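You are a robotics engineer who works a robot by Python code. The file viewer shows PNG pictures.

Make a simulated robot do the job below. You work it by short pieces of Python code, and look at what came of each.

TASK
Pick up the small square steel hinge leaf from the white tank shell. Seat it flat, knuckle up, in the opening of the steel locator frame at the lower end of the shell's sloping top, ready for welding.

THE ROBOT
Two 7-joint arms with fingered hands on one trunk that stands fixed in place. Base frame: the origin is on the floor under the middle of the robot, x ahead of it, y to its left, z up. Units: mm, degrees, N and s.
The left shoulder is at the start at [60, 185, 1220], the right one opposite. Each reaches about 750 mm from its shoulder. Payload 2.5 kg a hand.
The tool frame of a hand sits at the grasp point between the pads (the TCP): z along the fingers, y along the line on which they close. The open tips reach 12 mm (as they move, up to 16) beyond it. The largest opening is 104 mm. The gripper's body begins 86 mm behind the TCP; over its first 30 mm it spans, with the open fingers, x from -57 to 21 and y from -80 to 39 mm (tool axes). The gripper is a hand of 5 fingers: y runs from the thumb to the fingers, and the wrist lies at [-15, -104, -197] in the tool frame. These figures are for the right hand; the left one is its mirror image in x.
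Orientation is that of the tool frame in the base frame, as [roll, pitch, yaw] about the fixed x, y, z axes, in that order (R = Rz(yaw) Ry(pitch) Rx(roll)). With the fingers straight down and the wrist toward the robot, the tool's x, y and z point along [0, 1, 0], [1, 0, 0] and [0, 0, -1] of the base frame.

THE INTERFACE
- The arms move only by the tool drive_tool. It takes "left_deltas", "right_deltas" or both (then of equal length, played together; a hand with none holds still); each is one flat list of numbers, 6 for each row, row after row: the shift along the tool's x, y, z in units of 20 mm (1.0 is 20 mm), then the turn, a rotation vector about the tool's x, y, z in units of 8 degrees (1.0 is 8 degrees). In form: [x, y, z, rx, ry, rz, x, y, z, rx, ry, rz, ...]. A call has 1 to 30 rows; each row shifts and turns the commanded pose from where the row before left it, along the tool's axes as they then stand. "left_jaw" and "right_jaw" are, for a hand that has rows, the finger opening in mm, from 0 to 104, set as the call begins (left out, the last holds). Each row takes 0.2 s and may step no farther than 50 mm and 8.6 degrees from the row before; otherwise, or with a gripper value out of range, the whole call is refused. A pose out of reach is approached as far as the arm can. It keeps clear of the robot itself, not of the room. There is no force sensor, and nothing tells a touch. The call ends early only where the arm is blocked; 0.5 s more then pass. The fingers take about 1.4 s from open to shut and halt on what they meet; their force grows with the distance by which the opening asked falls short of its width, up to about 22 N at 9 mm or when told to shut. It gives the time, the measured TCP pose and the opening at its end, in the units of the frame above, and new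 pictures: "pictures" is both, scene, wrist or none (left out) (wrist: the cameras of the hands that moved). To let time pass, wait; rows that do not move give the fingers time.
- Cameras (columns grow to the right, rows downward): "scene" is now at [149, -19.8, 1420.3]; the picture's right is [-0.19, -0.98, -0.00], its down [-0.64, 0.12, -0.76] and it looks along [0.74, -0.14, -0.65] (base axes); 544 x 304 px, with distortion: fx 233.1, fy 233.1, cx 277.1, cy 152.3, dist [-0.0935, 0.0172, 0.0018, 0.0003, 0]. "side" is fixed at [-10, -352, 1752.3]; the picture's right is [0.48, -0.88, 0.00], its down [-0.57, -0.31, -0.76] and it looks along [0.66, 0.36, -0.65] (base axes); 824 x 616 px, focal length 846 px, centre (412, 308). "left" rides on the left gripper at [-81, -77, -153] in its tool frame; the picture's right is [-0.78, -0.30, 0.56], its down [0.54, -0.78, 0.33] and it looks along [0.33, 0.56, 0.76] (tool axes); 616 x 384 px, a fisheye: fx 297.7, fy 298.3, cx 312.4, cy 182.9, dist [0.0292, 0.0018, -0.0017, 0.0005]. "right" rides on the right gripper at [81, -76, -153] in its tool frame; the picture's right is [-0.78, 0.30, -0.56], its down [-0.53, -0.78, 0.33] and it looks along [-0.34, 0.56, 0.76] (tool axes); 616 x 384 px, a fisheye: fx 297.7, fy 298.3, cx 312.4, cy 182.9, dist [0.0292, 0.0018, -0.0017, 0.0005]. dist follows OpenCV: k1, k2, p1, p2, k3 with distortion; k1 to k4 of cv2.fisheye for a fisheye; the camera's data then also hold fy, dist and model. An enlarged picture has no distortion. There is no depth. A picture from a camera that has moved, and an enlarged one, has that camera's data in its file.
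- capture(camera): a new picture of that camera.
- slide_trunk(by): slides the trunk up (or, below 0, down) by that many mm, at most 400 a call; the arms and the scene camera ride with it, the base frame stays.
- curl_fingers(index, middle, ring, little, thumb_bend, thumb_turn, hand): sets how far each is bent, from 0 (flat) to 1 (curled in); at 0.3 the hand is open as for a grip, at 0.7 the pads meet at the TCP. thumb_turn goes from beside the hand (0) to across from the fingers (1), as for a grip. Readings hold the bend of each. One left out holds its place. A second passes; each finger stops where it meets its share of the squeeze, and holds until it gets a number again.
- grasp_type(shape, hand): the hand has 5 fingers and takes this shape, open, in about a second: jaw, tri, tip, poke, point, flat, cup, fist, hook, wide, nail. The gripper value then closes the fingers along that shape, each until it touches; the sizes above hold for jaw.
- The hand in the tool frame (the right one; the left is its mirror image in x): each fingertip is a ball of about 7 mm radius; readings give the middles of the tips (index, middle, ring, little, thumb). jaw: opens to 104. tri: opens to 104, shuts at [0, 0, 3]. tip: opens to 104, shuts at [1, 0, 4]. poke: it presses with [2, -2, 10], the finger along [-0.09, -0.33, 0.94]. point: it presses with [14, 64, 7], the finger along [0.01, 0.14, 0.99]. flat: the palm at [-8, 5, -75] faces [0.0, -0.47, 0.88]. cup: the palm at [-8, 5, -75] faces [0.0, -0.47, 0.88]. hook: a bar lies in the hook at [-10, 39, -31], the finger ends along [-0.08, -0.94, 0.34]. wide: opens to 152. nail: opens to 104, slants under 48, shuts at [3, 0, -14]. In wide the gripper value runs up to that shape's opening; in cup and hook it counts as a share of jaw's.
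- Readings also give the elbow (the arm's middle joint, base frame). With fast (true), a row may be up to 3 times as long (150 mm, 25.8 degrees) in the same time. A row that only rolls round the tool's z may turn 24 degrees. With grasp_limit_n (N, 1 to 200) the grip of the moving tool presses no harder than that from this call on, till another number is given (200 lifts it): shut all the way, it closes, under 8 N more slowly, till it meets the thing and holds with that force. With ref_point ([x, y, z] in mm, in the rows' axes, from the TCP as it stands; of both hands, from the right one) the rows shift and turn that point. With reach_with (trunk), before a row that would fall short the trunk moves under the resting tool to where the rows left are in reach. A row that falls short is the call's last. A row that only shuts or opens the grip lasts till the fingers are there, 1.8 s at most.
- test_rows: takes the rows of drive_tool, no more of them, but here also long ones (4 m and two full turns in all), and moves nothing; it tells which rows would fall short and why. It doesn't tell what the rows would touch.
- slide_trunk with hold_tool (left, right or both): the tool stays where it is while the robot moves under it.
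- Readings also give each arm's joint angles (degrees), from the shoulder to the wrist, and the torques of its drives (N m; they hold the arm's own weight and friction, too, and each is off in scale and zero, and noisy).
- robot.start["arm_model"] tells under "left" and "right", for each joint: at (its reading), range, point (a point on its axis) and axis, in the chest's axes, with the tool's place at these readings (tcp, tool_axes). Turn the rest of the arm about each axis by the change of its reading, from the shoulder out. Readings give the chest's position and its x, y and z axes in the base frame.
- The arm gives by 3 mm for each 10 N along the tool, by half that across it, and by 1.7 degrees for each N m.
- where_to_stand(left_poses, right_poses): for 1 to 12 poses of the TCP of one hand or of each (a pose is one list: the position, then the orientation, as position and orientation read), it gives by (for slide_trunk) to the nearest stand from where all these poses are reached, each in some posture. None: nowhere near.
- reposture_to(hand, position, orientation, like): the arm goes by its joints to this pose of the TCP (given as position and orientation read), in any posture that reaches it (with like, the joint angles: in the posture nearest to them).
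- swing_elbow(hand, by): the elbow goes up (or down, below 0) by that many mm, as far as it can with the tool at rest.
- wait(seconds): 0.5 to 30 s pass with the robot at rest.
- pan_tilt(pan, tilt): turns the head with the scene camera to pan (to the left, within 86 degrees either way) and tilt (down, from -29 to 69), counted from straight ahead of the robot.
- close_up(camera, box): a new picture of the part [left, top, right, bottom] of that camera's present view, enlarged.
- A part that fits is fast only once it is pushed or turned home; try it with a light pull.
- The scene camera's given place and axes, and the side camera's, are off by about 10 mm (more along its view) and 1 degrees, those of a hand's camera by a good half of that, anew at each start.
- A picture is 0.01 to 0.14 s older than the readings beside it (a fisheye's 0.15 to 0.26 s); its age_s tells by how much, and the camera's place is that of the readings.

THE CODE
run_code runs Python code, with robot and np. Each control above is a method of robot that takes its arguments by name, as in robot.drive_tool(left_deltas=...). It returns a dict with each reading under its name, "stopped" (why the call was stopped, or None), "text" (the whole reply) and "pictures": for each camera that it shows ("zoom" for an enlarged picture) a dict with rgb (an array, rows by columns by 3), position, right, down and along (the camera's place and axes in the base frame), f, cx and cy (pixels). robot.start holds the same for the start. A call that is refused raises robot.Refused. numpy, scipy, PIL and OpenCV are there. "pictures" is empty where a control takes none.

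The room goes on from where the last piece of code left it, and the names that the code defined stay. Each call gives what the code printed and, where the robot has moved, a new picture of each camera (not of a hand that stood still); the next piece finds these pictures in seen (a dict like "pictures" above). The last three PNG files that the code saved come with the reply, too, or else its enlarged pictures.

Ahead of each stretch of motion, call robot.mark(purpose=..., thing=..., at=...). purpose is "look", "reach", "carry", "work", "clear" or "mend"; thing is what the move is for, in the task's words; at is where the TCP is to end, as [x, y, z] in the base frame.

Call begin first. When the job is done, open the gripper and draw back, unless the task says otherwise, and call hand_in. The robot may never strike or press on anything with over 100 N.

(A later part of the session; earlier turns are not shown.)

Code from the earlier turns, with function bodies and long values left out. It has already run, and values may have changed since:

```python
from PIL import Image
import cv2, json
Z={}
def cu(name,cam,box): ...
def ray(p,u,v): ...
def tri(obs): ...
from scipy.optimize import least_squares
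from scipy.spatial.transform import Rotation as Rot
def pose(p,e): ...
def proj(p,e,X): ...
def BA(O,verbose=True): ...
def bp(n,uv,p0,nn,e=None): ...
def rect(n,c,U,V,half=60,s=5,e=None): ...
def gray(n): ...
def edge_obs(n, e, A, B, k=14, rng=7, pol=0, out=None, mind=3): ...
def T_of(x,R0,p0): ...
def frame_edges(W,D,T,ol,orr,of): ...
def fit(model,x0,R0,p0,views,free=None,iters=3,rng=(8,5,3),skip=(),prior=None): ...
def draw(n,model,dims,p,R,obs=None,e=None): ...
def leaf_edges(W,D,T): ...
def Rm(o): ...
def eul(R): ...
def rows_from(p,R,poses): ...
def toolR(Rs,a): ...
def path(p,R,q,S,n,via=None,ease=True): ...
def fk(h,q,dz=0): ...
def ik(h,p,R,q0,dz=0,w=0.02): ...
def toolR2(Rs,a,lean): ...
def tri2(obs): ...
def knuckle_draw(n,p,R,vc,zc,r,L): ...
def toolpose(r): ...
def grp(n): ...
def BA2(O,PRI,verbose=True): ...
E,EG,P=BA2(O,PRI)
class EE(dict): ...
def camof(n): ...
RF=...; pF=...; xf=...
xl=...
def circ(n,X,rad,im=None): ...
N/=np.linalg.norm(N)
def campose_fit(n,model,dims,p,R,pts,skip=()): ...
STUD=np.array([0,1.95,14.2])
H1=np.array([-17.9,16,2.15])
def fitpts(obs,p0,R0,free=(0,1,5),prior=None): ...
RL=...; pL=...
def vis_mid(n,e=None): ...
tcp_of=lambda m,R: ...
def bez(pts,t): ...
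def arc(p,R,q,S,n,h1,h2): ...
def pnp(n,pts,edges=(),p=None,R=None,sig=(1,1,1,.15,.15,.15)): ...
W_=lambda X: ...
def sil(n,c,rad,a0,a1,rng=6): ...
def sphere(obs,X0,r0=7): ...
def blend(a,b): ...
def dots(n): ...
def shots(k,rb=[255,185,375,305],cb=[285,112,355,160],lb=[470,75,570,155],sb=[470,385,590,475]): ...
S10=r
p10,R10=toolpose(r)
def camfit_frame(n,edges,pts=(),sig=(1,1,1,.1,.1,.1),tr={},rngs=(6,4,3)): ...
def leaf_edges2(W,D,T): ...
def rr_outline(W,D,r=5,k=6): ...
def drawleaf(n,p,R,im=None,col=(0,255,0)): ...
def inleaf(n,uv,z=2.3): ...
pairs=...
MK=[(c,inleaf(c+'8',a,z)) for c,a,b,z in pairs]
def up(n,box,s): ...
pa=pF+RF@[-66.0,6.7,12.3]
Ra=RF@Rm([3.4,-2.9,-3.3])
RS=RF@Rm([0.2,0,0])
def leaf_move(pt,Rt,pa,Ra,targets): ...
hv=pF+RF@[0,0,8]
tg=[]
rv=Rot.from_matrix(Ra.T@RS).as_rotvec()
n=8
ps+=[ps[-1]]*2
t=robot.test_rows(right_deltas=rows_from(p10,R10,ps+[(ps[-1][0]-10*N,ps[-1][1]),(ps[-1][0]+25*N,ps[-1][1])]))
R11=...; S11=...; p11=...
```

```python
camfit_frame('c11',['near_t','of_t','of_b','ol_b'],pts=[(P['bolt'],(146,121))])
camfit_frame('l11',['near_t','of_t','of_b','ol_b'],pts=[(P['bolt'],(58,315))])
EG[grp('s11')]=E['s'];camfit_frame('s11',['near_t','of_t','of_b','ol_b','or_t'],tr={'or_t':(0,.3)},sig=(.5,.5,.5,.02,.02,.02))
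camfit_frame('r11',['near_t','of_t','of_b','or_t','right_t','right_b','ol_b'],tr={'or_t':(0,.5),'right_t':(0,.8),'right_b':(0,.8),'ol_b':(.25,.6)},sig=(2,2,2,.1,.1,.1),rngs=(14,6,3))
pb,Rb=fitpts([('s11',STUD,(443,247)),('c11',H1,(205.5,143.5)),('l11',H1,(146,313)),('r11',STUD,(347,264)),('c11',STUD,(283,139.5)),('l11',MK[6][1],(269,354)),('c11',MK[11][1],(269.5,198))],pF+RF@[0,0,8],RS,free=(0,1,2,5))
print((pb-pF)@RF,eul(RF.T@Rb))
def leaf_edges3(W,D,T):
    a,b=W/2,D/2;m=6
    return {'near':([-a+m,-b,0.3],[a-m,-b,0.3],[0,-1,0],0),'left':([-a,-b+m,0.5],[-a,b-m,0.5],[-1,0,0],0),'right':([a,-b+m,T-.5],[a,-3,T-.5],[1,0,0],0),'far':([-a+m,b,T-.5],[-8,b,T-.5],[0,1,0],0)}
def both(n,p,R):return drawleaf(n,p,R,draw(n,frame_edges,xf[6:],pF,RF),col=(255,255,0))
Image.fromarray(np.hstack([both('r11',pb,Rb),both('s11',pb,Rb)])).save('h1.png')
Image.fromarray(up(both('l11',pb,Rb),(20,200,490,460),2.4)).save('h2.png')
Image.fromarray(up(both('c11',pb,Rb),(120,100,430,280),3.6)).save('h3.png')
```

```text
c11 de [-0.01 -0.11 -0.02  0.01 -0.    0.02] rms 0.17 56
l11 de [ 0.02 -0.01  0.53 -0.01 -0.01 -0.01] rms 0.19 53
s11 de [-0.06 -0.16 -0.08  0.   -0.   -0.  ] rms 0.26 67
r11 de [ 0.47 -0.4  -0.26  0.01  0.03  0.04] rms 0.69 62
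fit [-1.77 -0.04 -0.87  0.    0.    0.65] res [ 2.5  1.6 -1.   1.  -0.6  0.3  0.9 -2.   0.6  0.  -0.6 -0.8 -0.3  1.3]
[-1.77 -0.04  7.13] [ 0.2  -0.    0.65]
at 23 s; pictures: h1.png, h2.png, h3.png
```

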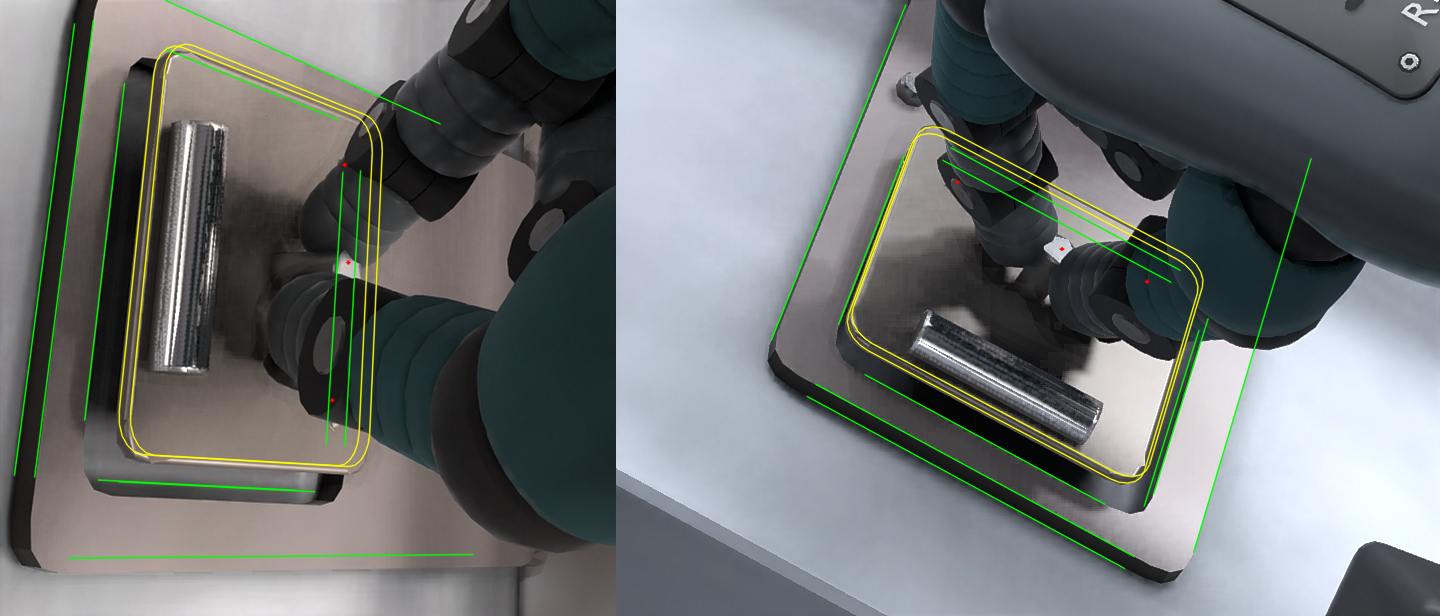

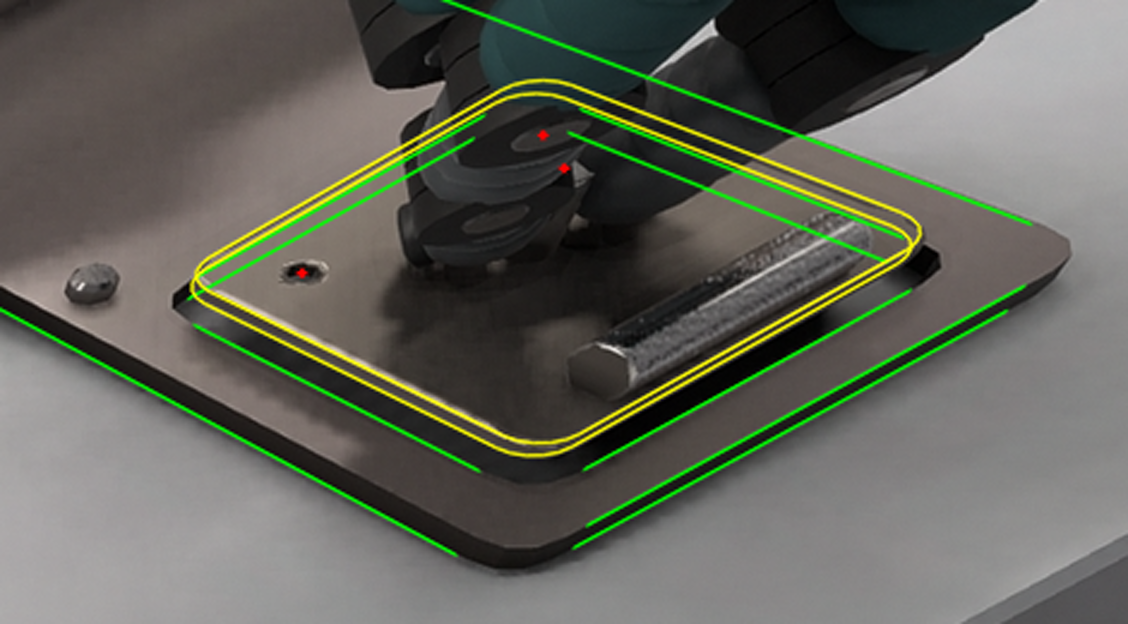

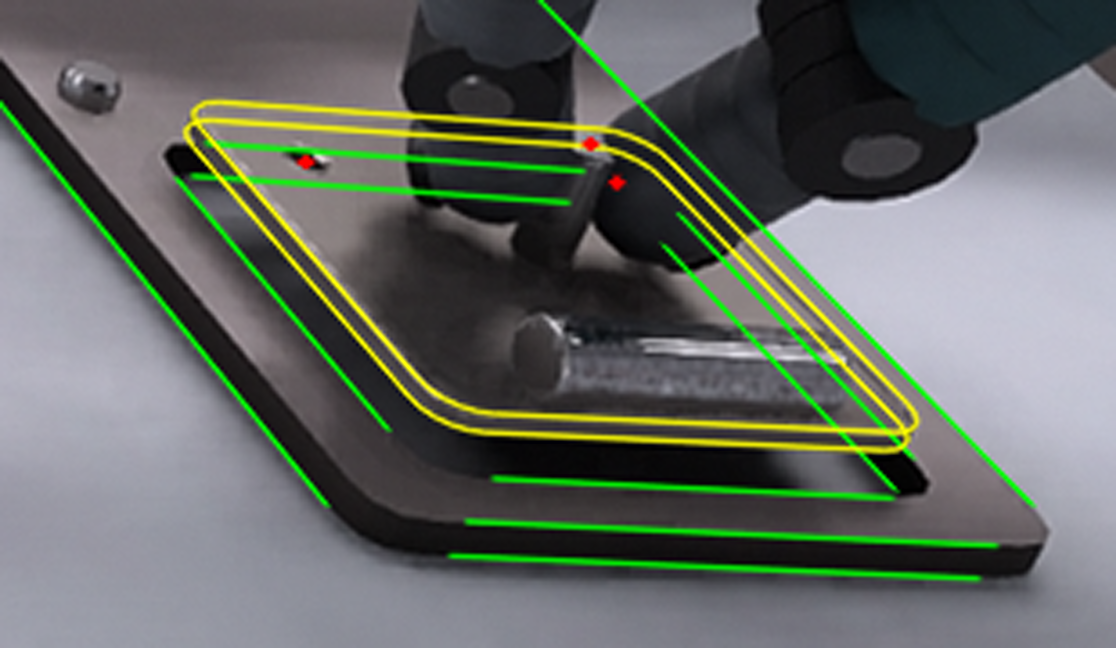

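```python
def on_edge_fit(n,items,sig):
    e0=E[n[0]];M=frame_edges(*xf[6:])
    def res(e):
        r=list((e-e0)/sig)
        for k,uv in items:
            q=proj(Z[n],e,np.array([pF+RF@M[k][0],pF+RF@M[k][1]]));d=q[1]-q[0];d/=np.linalg.norm(d);w=np.array(uv)-q[0];r.append(d[0]*w[1]-d[1]*w[0])
        return np.array(r)
    s=least_squares(res,e0);print(s.x-e0,np.round(s.fun[6:],1));EG[grp(n)]=s.x
on_edge_fit('r11',[('or_t',(80,572)),('or_t',(450,567)),('right_t',(130,496)),('right_t',(300,503)),('of_t',(38,460)),('of_t',(92,30)),('of_b',(15,470)),('near_t',(87,410)),('near_t',(123,100)),('ol_b',(250,18))][:-1],(2,2,2,.1,.1,.1))
for sub in('slcr','slc'):
    ob=[('s11',STUD,(443,247)),('c11',H1,(205.5,143.5)),('l11',H1,(146,313)),('r11',STUD,(347,264)),('c11',STUD,(283,139.5)),('l11',MK[6][1],(269,354)),('c11',MK[11][1],(269.5,198))]
    pb,Rb=fitpts([o for o in ob if o[0][0] in sub],pF+RF@[0,0,8],RS,free=(0,1,2,5));print((pb-pF)@RF,eul(RF.T@Rb))
xb,(pb2,Rb2),obs=fit(leaf_edges3,[0,0,0,0,0,0,*xl[6:]],Rb,pb,['s11','l11','c11','r11'],free=range(6),rng=(4,3,2.5),skip=[('r11','far'),('l11','right'),('s11','far'),('r11','left')],prior=lambda x:x[:6]/[1,1,1,1,1,1])
print((pb2-pF)@RF,eul(RF.T@Rb2))
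Image.fromarray(np.hstack([both('r11',pb2,Rb2),both('s11',pb2,Rb2)])).save('i1.png')
print(S11['text'])
```

```text
[ 0.36 -1.55  0.94  0.08 -0.    0.01] [-0.8  1.1  0.1 -0.  -0.8  0.7  0.4 -0.6  0.3]
fit [-2.7  -1.18 -0.09  0.    0.   -0.08] res [-2.1  1.  -0.7  0.4  0.7  0.6  2.5  1.5  1.  -0.3  0.   0.6 -0.9  0.7]
[-2.7  -1.18  7.9 ] [ 0.2   0.   -0.08]
fit [-2.39 -0.67 -0.22  0.    0.    0.35] res [-0.1  0.2 -0.8  0.1  0.1  0.1  0.8 -0.8 -0.  -0.4 -0.5  0.4]
[-2.39 -0.67  7.78] [ 0.2  -0.    0.35]
rms 0.68 166 x [-0.43 -0.44 -0.1   0.1   0.52  0.48 54.21 51.64  2.67]
[-2.81 -1.12  7.68] [0.3  0.52 0.83]
clock: 23.0
left_position: [441.0, 50.1, 1309.1]
left_orientation: [-179.8, -0.1, 90.0]
left_opening: 103.6
left_shape: jaw
left_bend: [0.3, 0.3, 0.3, 0.3, 0.3, 0.97]
left_fingertips: [[-5.5, 58.4, 2.5], [10.9, 58.7, 3.9], [27.8, 59.7, -0.1], [42.5, 57.1, -19.1], [-0.5, -59.1, 1.8]]
left_joint angles: [118.6, 21.0, -63.6, 86.2, 79.8, -112.4, 61.3]
left_joint torques: [9.81, -0.17, 3.37, -2.08, -0.56, 0.38, -0.12]
left_elbow: [282.9, 267.1, 1352.8]
right_position: [543.6, -240.9, 1105.2]
right_orientation: [163.9, 10.8, 160.0]
right_opening: 0.4
right_shape: tip
right_bend: [0.67, 0.98, 1.0, 1.0, 0.7, 1.0]
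right_fingertips: [[1.3, 8.3, 4.9], [-8.8, -3.8, -55.4], [-24.7, -6.3, -60.9], [-36.1, -7.3, -68.0], [-1.2, -7.5, 2.7]]
right_joint angles: [-67.0, 123.7, 62.4, 68.7, 153.5, -58.9, -82.3]
right_joint torques: [10.22, 2.02, 5.48, -1.02, 0.75, 0.39, 0.04]
right_elbow: [213.8, -398.1, 1279.2]
right joints allow a turn about the tool's z of: [60.0, -10.0]
trunk travel left (down, up): [-775.0, 75.0]
chest position: [5.3, -0.9, 1221.5]
chest axes: [[1.0, 0.0, -0.0041], [0.0, 1.0, 0.0013], [0.0041, -0.0013, 1.0]]
head pan, tilt: [-10.7, 40.5]
at 23 s; pictures: i1.png
```

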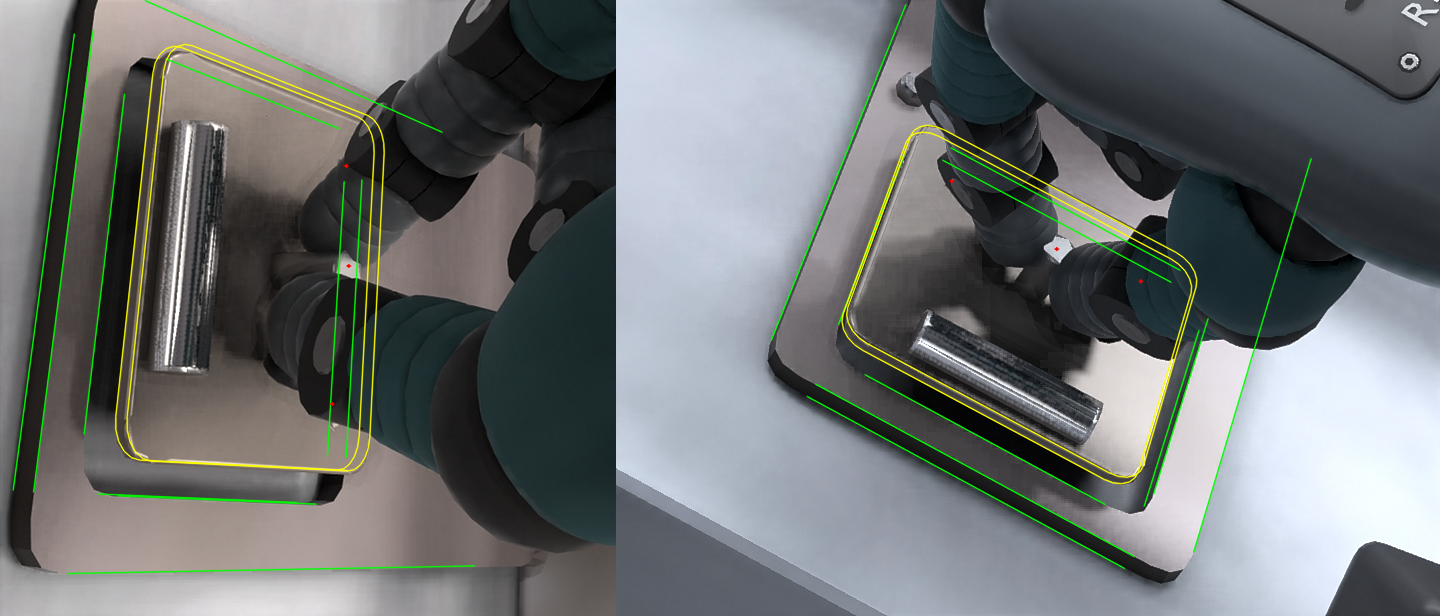

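```python
d=RF@[2.2,0.6,-4.0]
g=p11+d
ps=[(p11+RF@[1.4,.4,-.6],R11),(p11+RF@[2.2,.6,-2.2],R11),(g,R11),(g,R11),(g,R11)]
robot.mark(purpose="carry",thing="steel hinge leaf",at=[float(v) for v in g-4.8*N])
r=robot.drive_tool(right_deltas=rows_from(p11,R11,ps));S12=r
p12,R12=toolpose(r);print(r['clock'],r['stopped'],p12,(p12-p11)@RF,r['right_orientation'],r['right_fingertips'],r['right_opening'],r['right_joint angles'],r['right_joint torques'])
BX=dict(rb=[245,178,375,308],cb=[310,118,375,162],lb=[505,58,590,125],sb=[515,420,635,525])
shots(12,**BX)
```

```text
24.1 None [ 542.5 -243.1 1101.6] [ 3.02 -1.15 -2.93] [163.9, 10.8, 160.0] [[1.3, 8.3, 4.9], [-8.8, -3.8, -55.4], [-24.7, -6.3, -60.9], [-36.1, -7.3, -68.0], [-1.2, -7.5, 2.7]] 0.4 [-67.0, 123.5, 61.4, 68.7, 154.2, -58.5, -83.3] [10.06, 2.49, 5.54, -1.07, 0.81, 0.34, 0.02]
at 24 s; pictures: scene, right, side, rl12.png, side12.png, scene12.png
```

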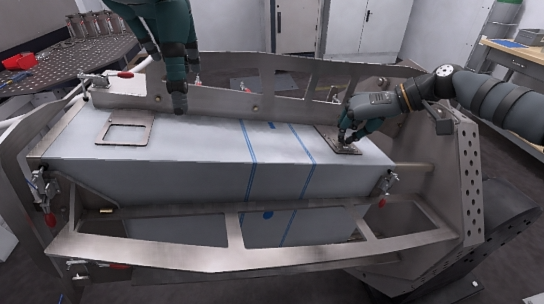

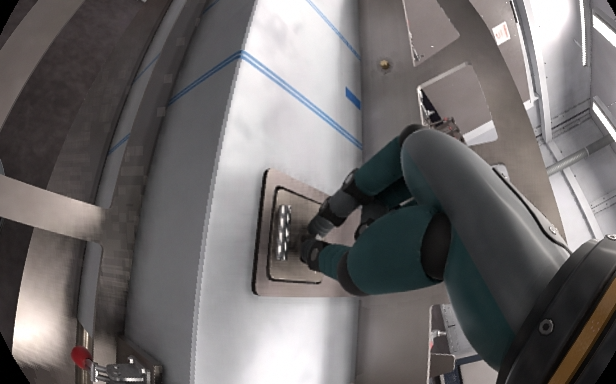

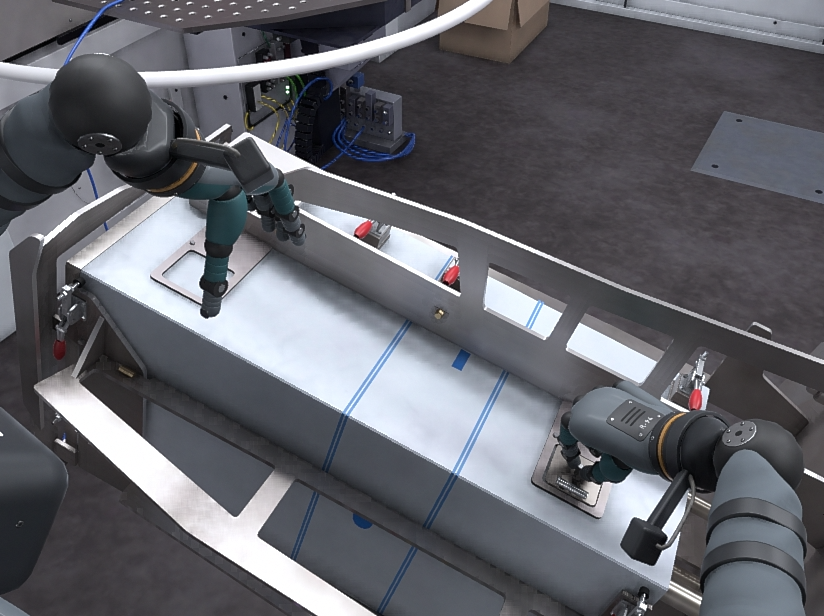

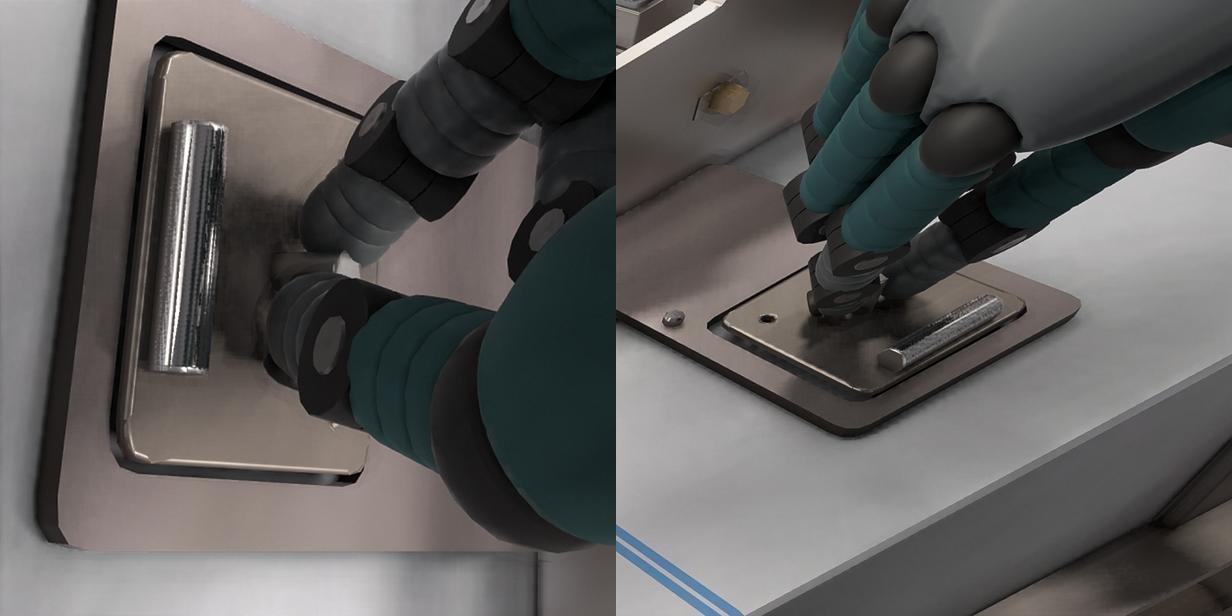

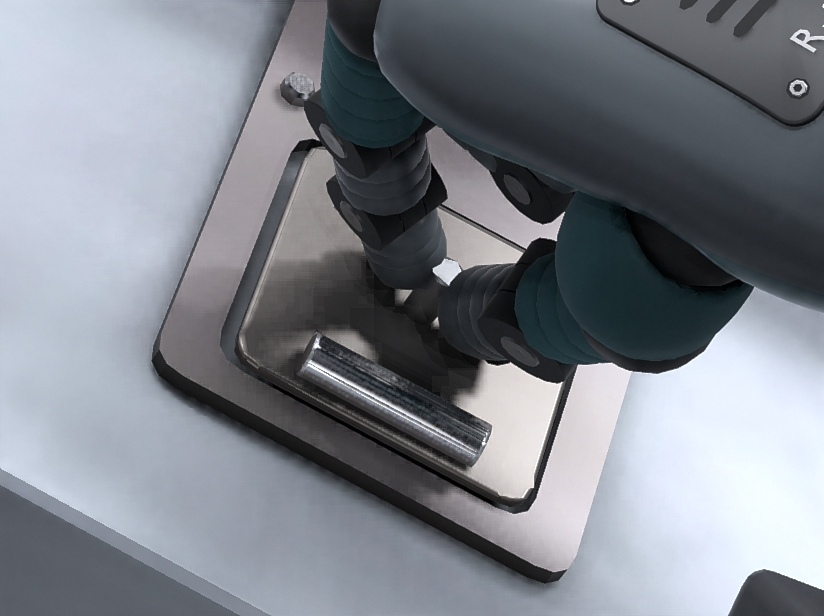

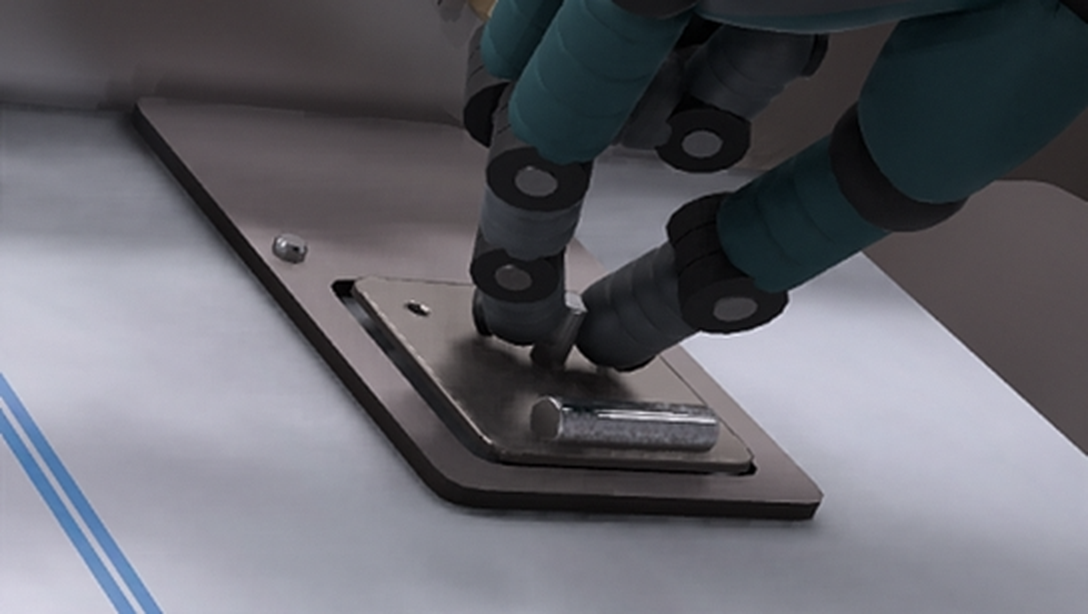

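```python
camfit_frame('c12',['of_t','of_b','ol_b'],pts=[(P['bolt'],(146,121))])
camfit_frame('l12',['of_t','of_b','ol_b'],pts=[(P['bolt'],(58,315))])
on_edge_fit('r12',[('or_t',(100,549)),('or_t',(450,551)),('right_t',(150,477)),('right_t',(320,484)),('of_t',(61,470)),('of_t',(110,30)),('of_b',(39,470)),('near_t',(112,410)),('near_t',(147,90)),('left_t',(250,70))],(2,2,2,.1,.1,.1))
ob=[('s12',STUD,(448,270)),('c12',H1,(209,154)),('l12',H1,(151,318)),('r12',STUD,(347,264)),('c12',STUD,(286.5,150)),('l12',MK[6][1],(274,360)),('c12',MK[11][1],(273,209))]
for sub in('slcr','slc'):
    pb,Rb=fitpts([o for o in ob if o[0][0] in sub],pF+RF@[0,0,4],RS,free=(0,1,2,5));print((pb-pF)@RF,eul(RF.T@Rb))
Image.fromarray(np.hstack([both('r12',pb,Rb),both('s12',pb,Rb)])).save('j1.png')
```

```text
c12 de [ 0.02 -0.11 -0.02  0.01  0.    0.02] rms 0.15 42
l12 de [ 0.04  0.02  0.34 -0.01 -0.01 -0.  ] rms 0.15 39
[ 0.   -2.04 -0.32  0.07  0.01  0.11] [-2.   1.4  1.7 -1.  -0.5  4.   0.6 -2.4 -1.7  0.4]
fit [-0.2  -2.01  0.77  0.    0.   -0.04] res [-2.5 -0.6 -0.1 -0.4  0.8  1.1  0.5  1.9  1.4 -0.9 -0.2  0.2 -0.3 -0.2]
[-0.2  -2.02  4.76] [ 0.2   0.   -0.04]
fit [ 0.33 -1.4   0.3   0.    0.    0.33] res [-0.  -0.  -0.3  0.1  0.1  0.9  1.1 -0.6 -0.5 -0.5  0.   0.2]
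[ 0.33 -1.4   4.29] [ 0.2  -0.    0.33]
at 24 s; pictures: j1.png
```

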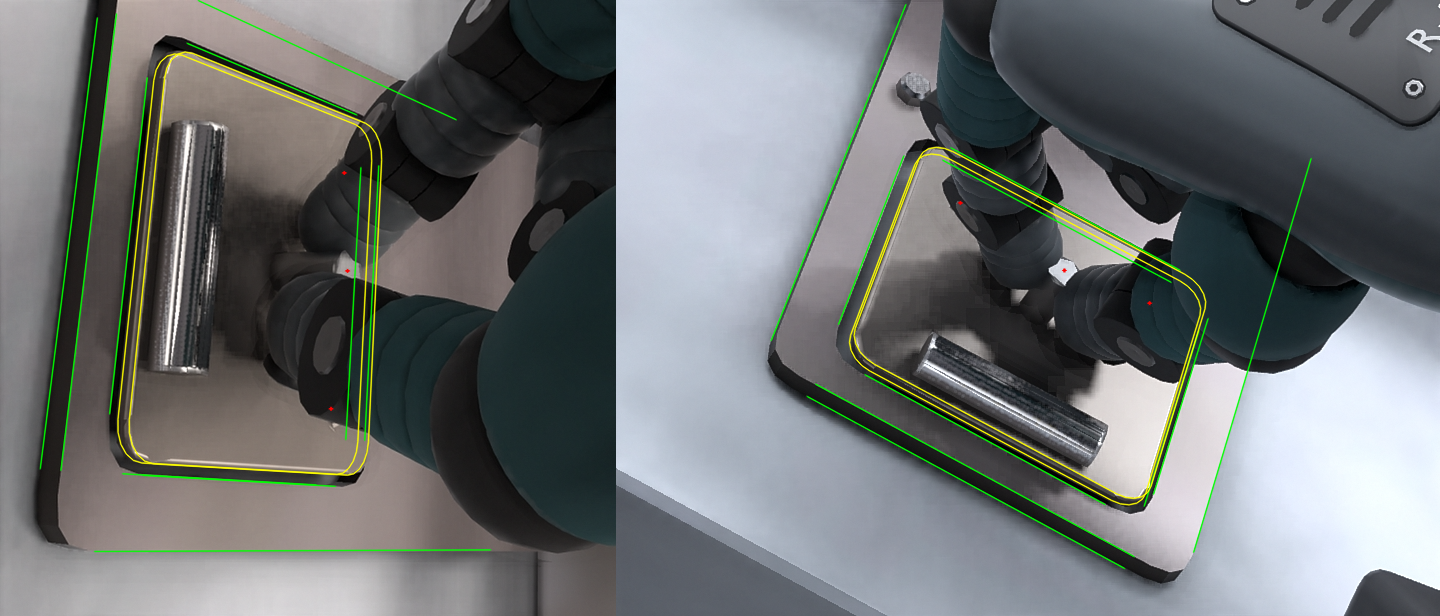

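```python
ps=[(p12+RF@v,R12) for v in([0,1.4,0],[0,1.5,-1],[0,1.6,-3],[0.1,1.7,-5],[0.1,1.7,-6.1],[0.1,1.7,-6.1],[0.1,1.7,-6.1])]
robot.mark(purpose="carry",thing="steel hinge leaf",at=[float(v) for v in ps[-1][0]])
r=robot.drive_tool(right_deltas=rows_from(p12,R12,ps));S13=r
p13,R13=toolpose(r);print(r['clock'],r['stopped'],p13,(p13-p12)@RF,r['right_orientation'],r['right_fingertips'],r['right_opening'],r['right_joint angles'],r['right_joint torques'])
shots(13,**BX)
```

```text
25.6 None [ 544.8 -242.  1097. ] [ 0.44  2.63 -4.53] [163.9, 10.8, 160.0] [[1.3, 8.3, 4.9], [-8.8, -3.8, -55.4], [-24.7, -6.3, -60.9], [-36.1, -7.3, -68.0], [-1.2, -7.5, 2.7]] 0.4 [-66.9, 124.2, 59.6, 68.2, 156.1, -57.8, -84.9] [8.68, 2.61, 4.71, -1.21, 0.59, 0.14, 0.05]
at 27 s; pictures: scene, right, side, rl13.png, side13.png, scene13.png
```

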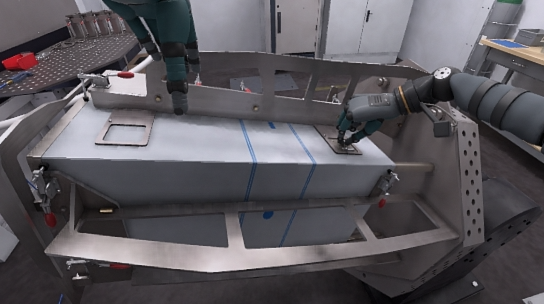

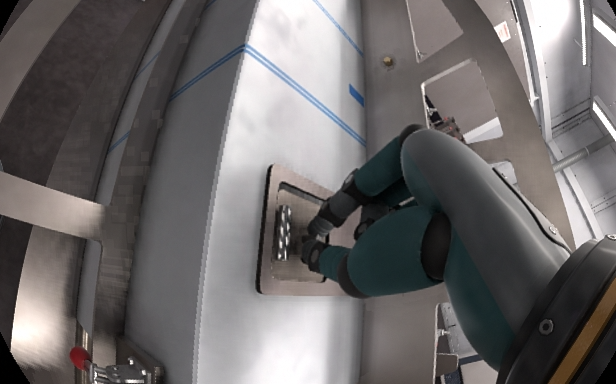

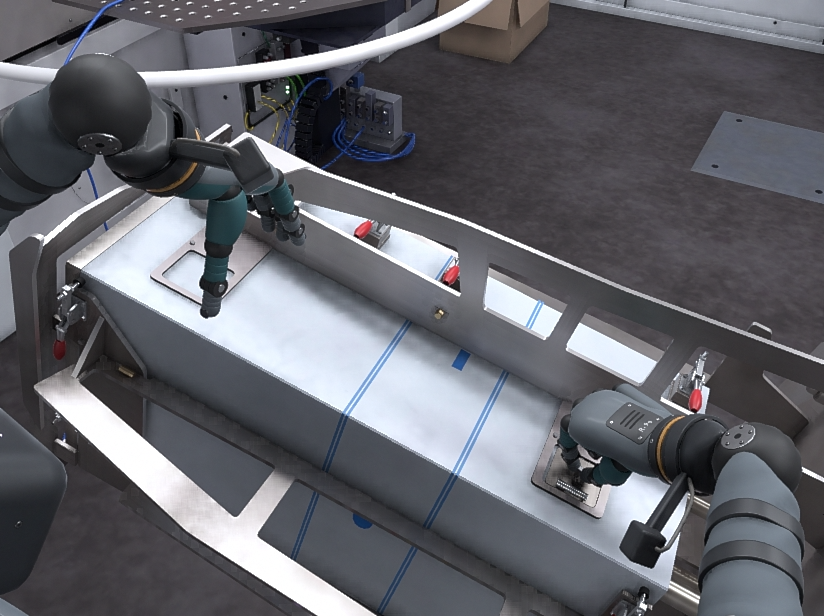

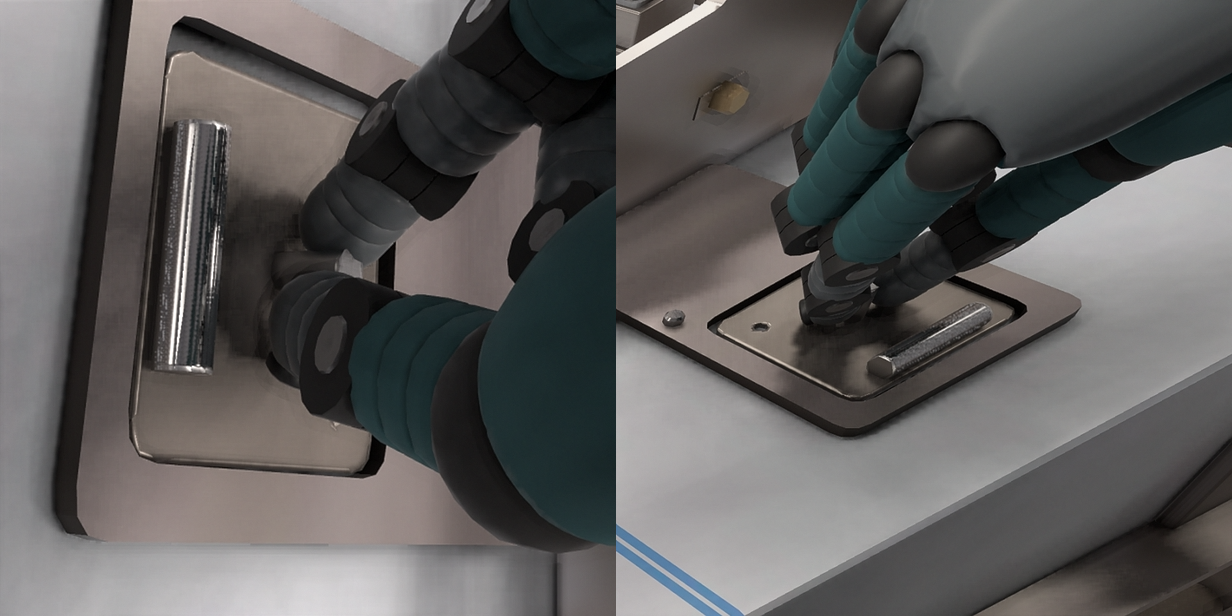

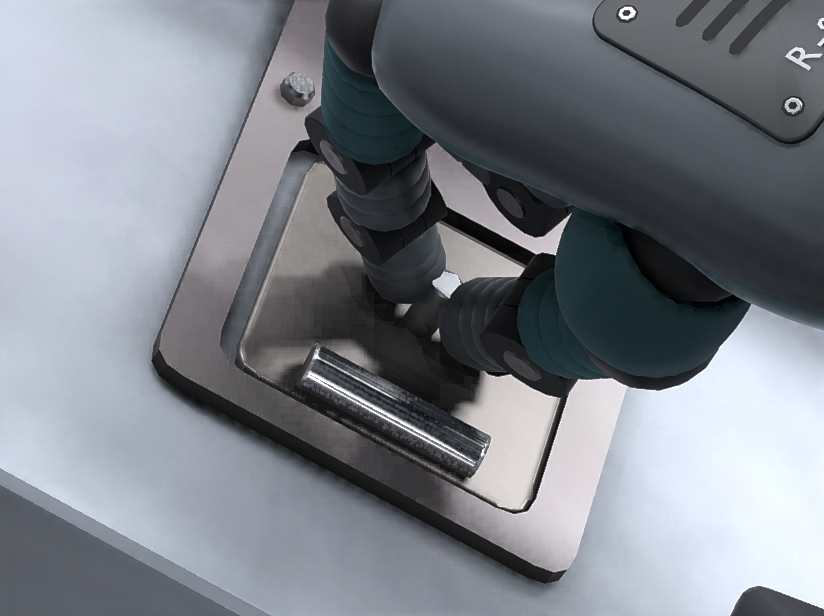

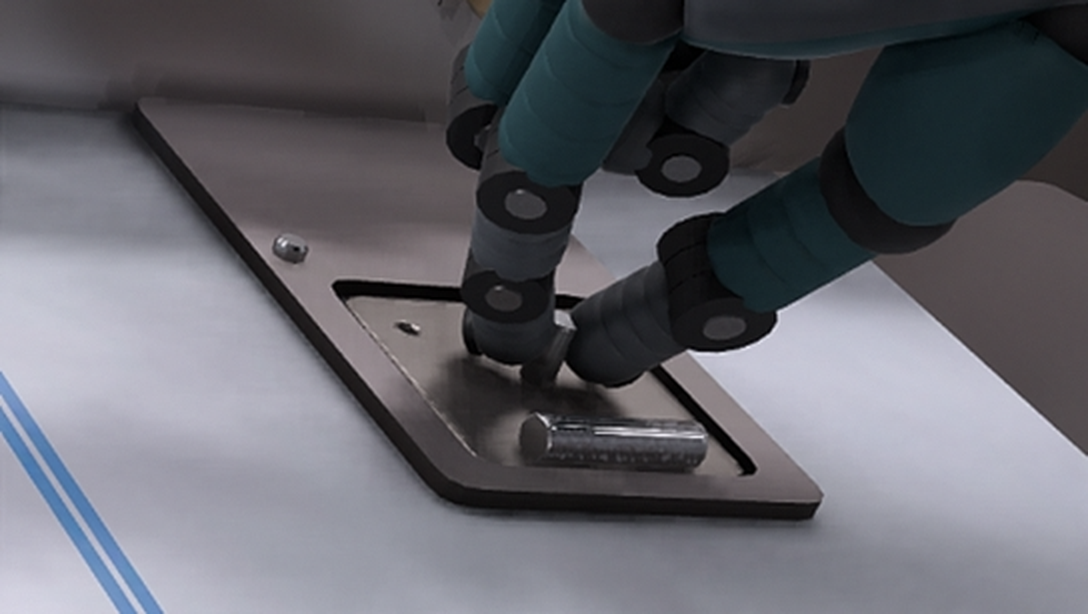

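```python
camfit_frame('c13',['of_t','of_b','ol_b'],pts=[(P['bolt'],(146,121))])
camfit_frame('l13',['of_t','of_b','ol_b'],pts=[(P['bolt'],(58,315))])
ob=[('s13',STUD,(447,284)),('c13',H1,(204,163.5)),('l13',H1,(145,326)),('c13',STUD,(281,159.5)),('l13',MK[6][1],(264,367)),('c13',MK[11][1],(267.5,218))]
pb,Rb=fitpts(ob,pF+RF@[0,0,-1],RS,free=(0,1,2,5));loc=(pb-pF)@RF;print(loc,eul(RF.T@Rb))
if loc[2]<-0.3:
    up1=p13+RF@[0,0,24]
    Rend=R13@Rot.from_euler('z',15,degrees=True).as_matrix()
    end=p13+RF@[-10,-60,110]
    ps1=[(p13,R13)]+[(p13+RF@[0,0,z],R13) for z in(2,7,14,24)]
    ps2=path(up1,R13,end,Rend,6,via=up1+55*N)
    t=robot.test_rows(right_deltas=rows_from(p13,R13,ps1+ps2));print(t['text'])
    robot.mark(purpose="clear",thing="steel hinge leaf",at=[float(v) for v in end])
    r=robot.drive_tool(right_deltas=[0]*12,right_jaw=18);S14=r
    p14,R14=toolpose(r);print(r['clock'],r['stopped'],p14,(p14-p13)@RF,r['right_fingertips'],r['right_opening'])
    shots(14,**BX)
```

```text
c13 de [ 0.01 -0.09  0.01  0.    0.    0.02] rms 0.15 41
l13 de [ 0.03  0.02  0.4  -0.01 -0.01 -0.01] rms 0.15 38
fit [1.93 0.68 0.14 0.   0.   0.12] res [-0.  -0.6  0.4  0.2 -0.5  0.3  1.4 -0.1 -0.3  0.  -0.   0.8]
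[ 1.93  0.68 -0.86] [ 0.2  -0.    0.12]
every row is in reach
right fingertips at the last pose, as now bent (base frame): [[495.0, -259.0, 1204.0], [483.0, -286.0, 1261.0], [492.0, -299.0, 1268.0], [500.0, -307.0, 1275.0], [488.0, -274.0, 1201.0]]
32.2 None [ 544.6 -241.9 1097. ] [-0.11 -0.19 -0.04] [[0.7, 15.3, 4.0], [-8.2, -4.0, -47.5], [-25.8, -6.8, -56.0], [-35.7, -7.9, -61.6], [0.0, -19.4, 2.7]] 23.2
at 34 s; pictures: scene, right, side, rl14.png, side14.png, scene14.png
```

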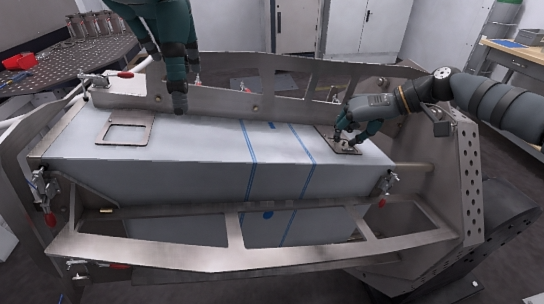

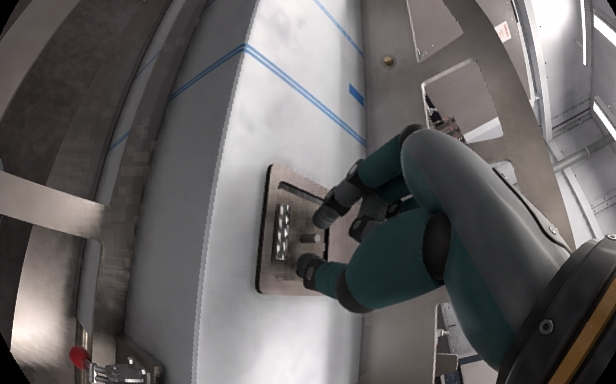

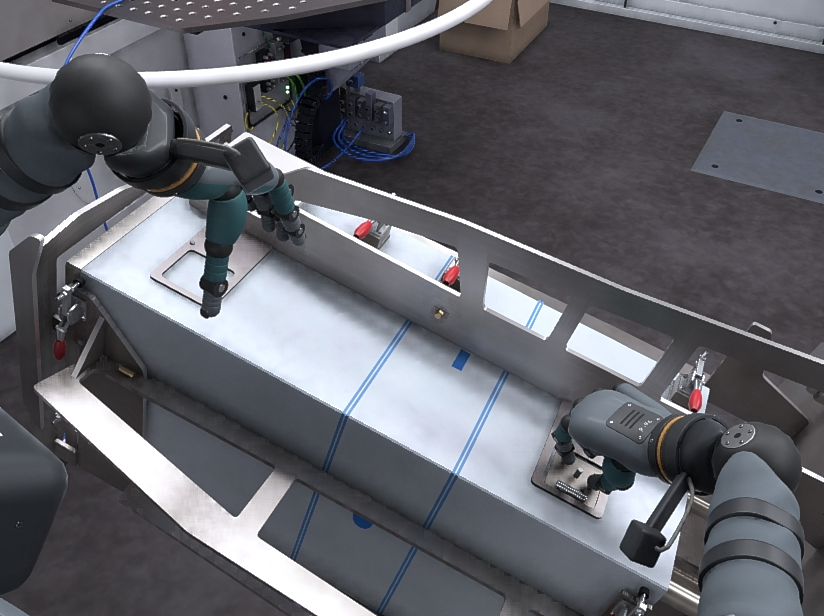

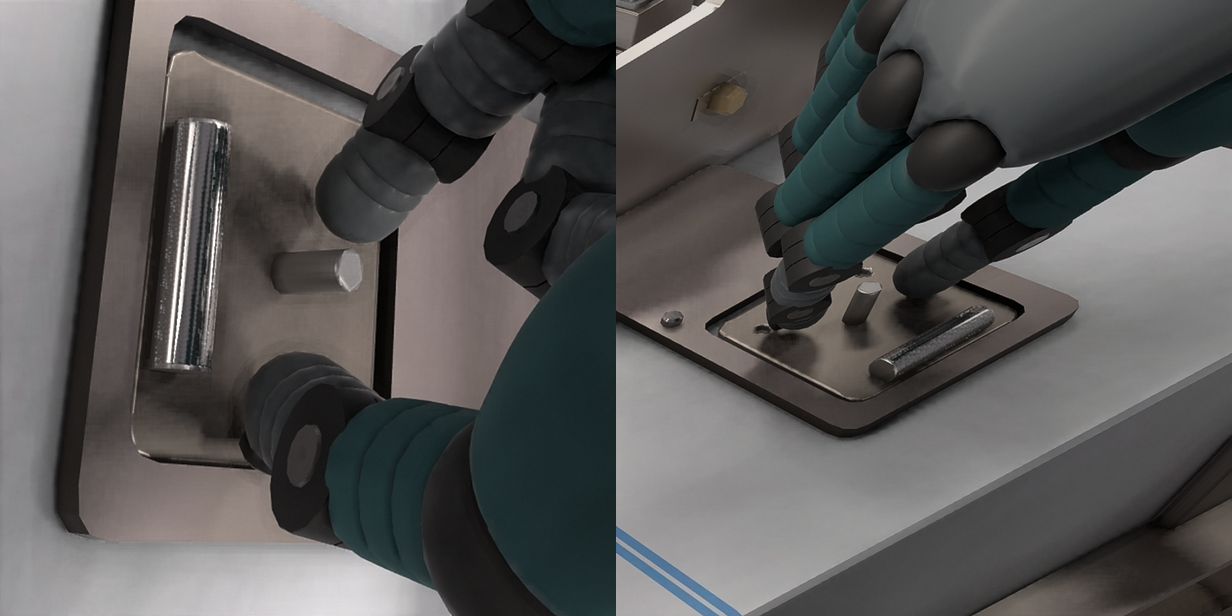

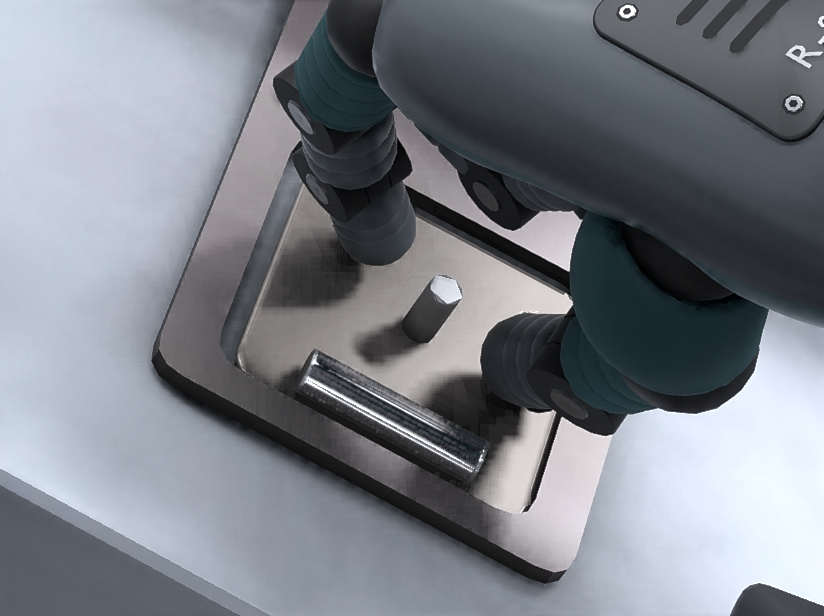

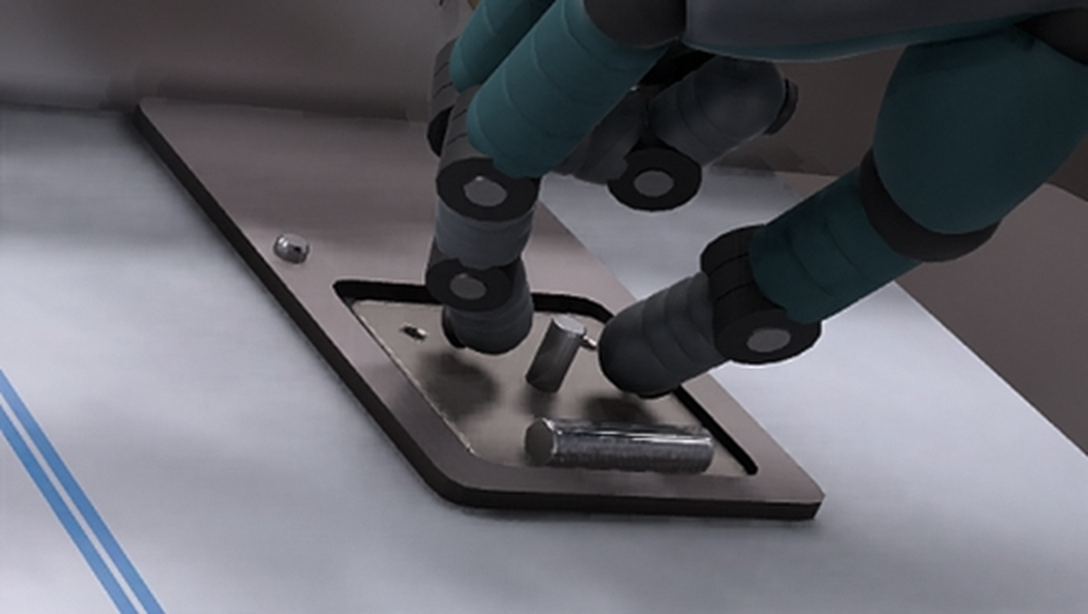

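```python
up1=p14+RF@[0,0,24];end=p14+RF@[-10,-70,125]
Rend=R14@Rot.from_euler('z',15,degrees=True).as_matrix()
ps=[(p14+RF@[0,0,z],R14) for z in(4,12,24)]+path(up1,R14,end,Rend,6,via=up1+60*N)
rows=rows_from(p14,R14,ps)
t=robot.test_rows(right_deltas=rows);print(t['text'])
if 'every row is in reach' in t['text']:
    robot.mark(purpose="clear",thing="steel hinge leaf",at=[float(v) for v in end])
    r=robot.drive_tool(right_deltas=rows+[0]*12);S15=r
    print(r['clock'],r['stopped'],r['right_position'],r['right_opening'])
    shots(15,rb=[150,150,330,330],cb=BX['cb'],lb=BX['lb'],sb=BX['sb'])
```

```text
every row is in reach
right fingertips at the last pose, as now bent (base frame): [[492.0, -260.0, 1223.0], [475.0, -291.0, 1266.0], [485.0, -304.0, 1274.0], [491.0, -312.0, 1282.0], [475.0, -286.0, 1213.0]]
39.4 None [483.6, -275.6, 1221.5] 17.9
at 39 s; pictures: scene, right, side, rl15.png, side15.png, scene15.png
```

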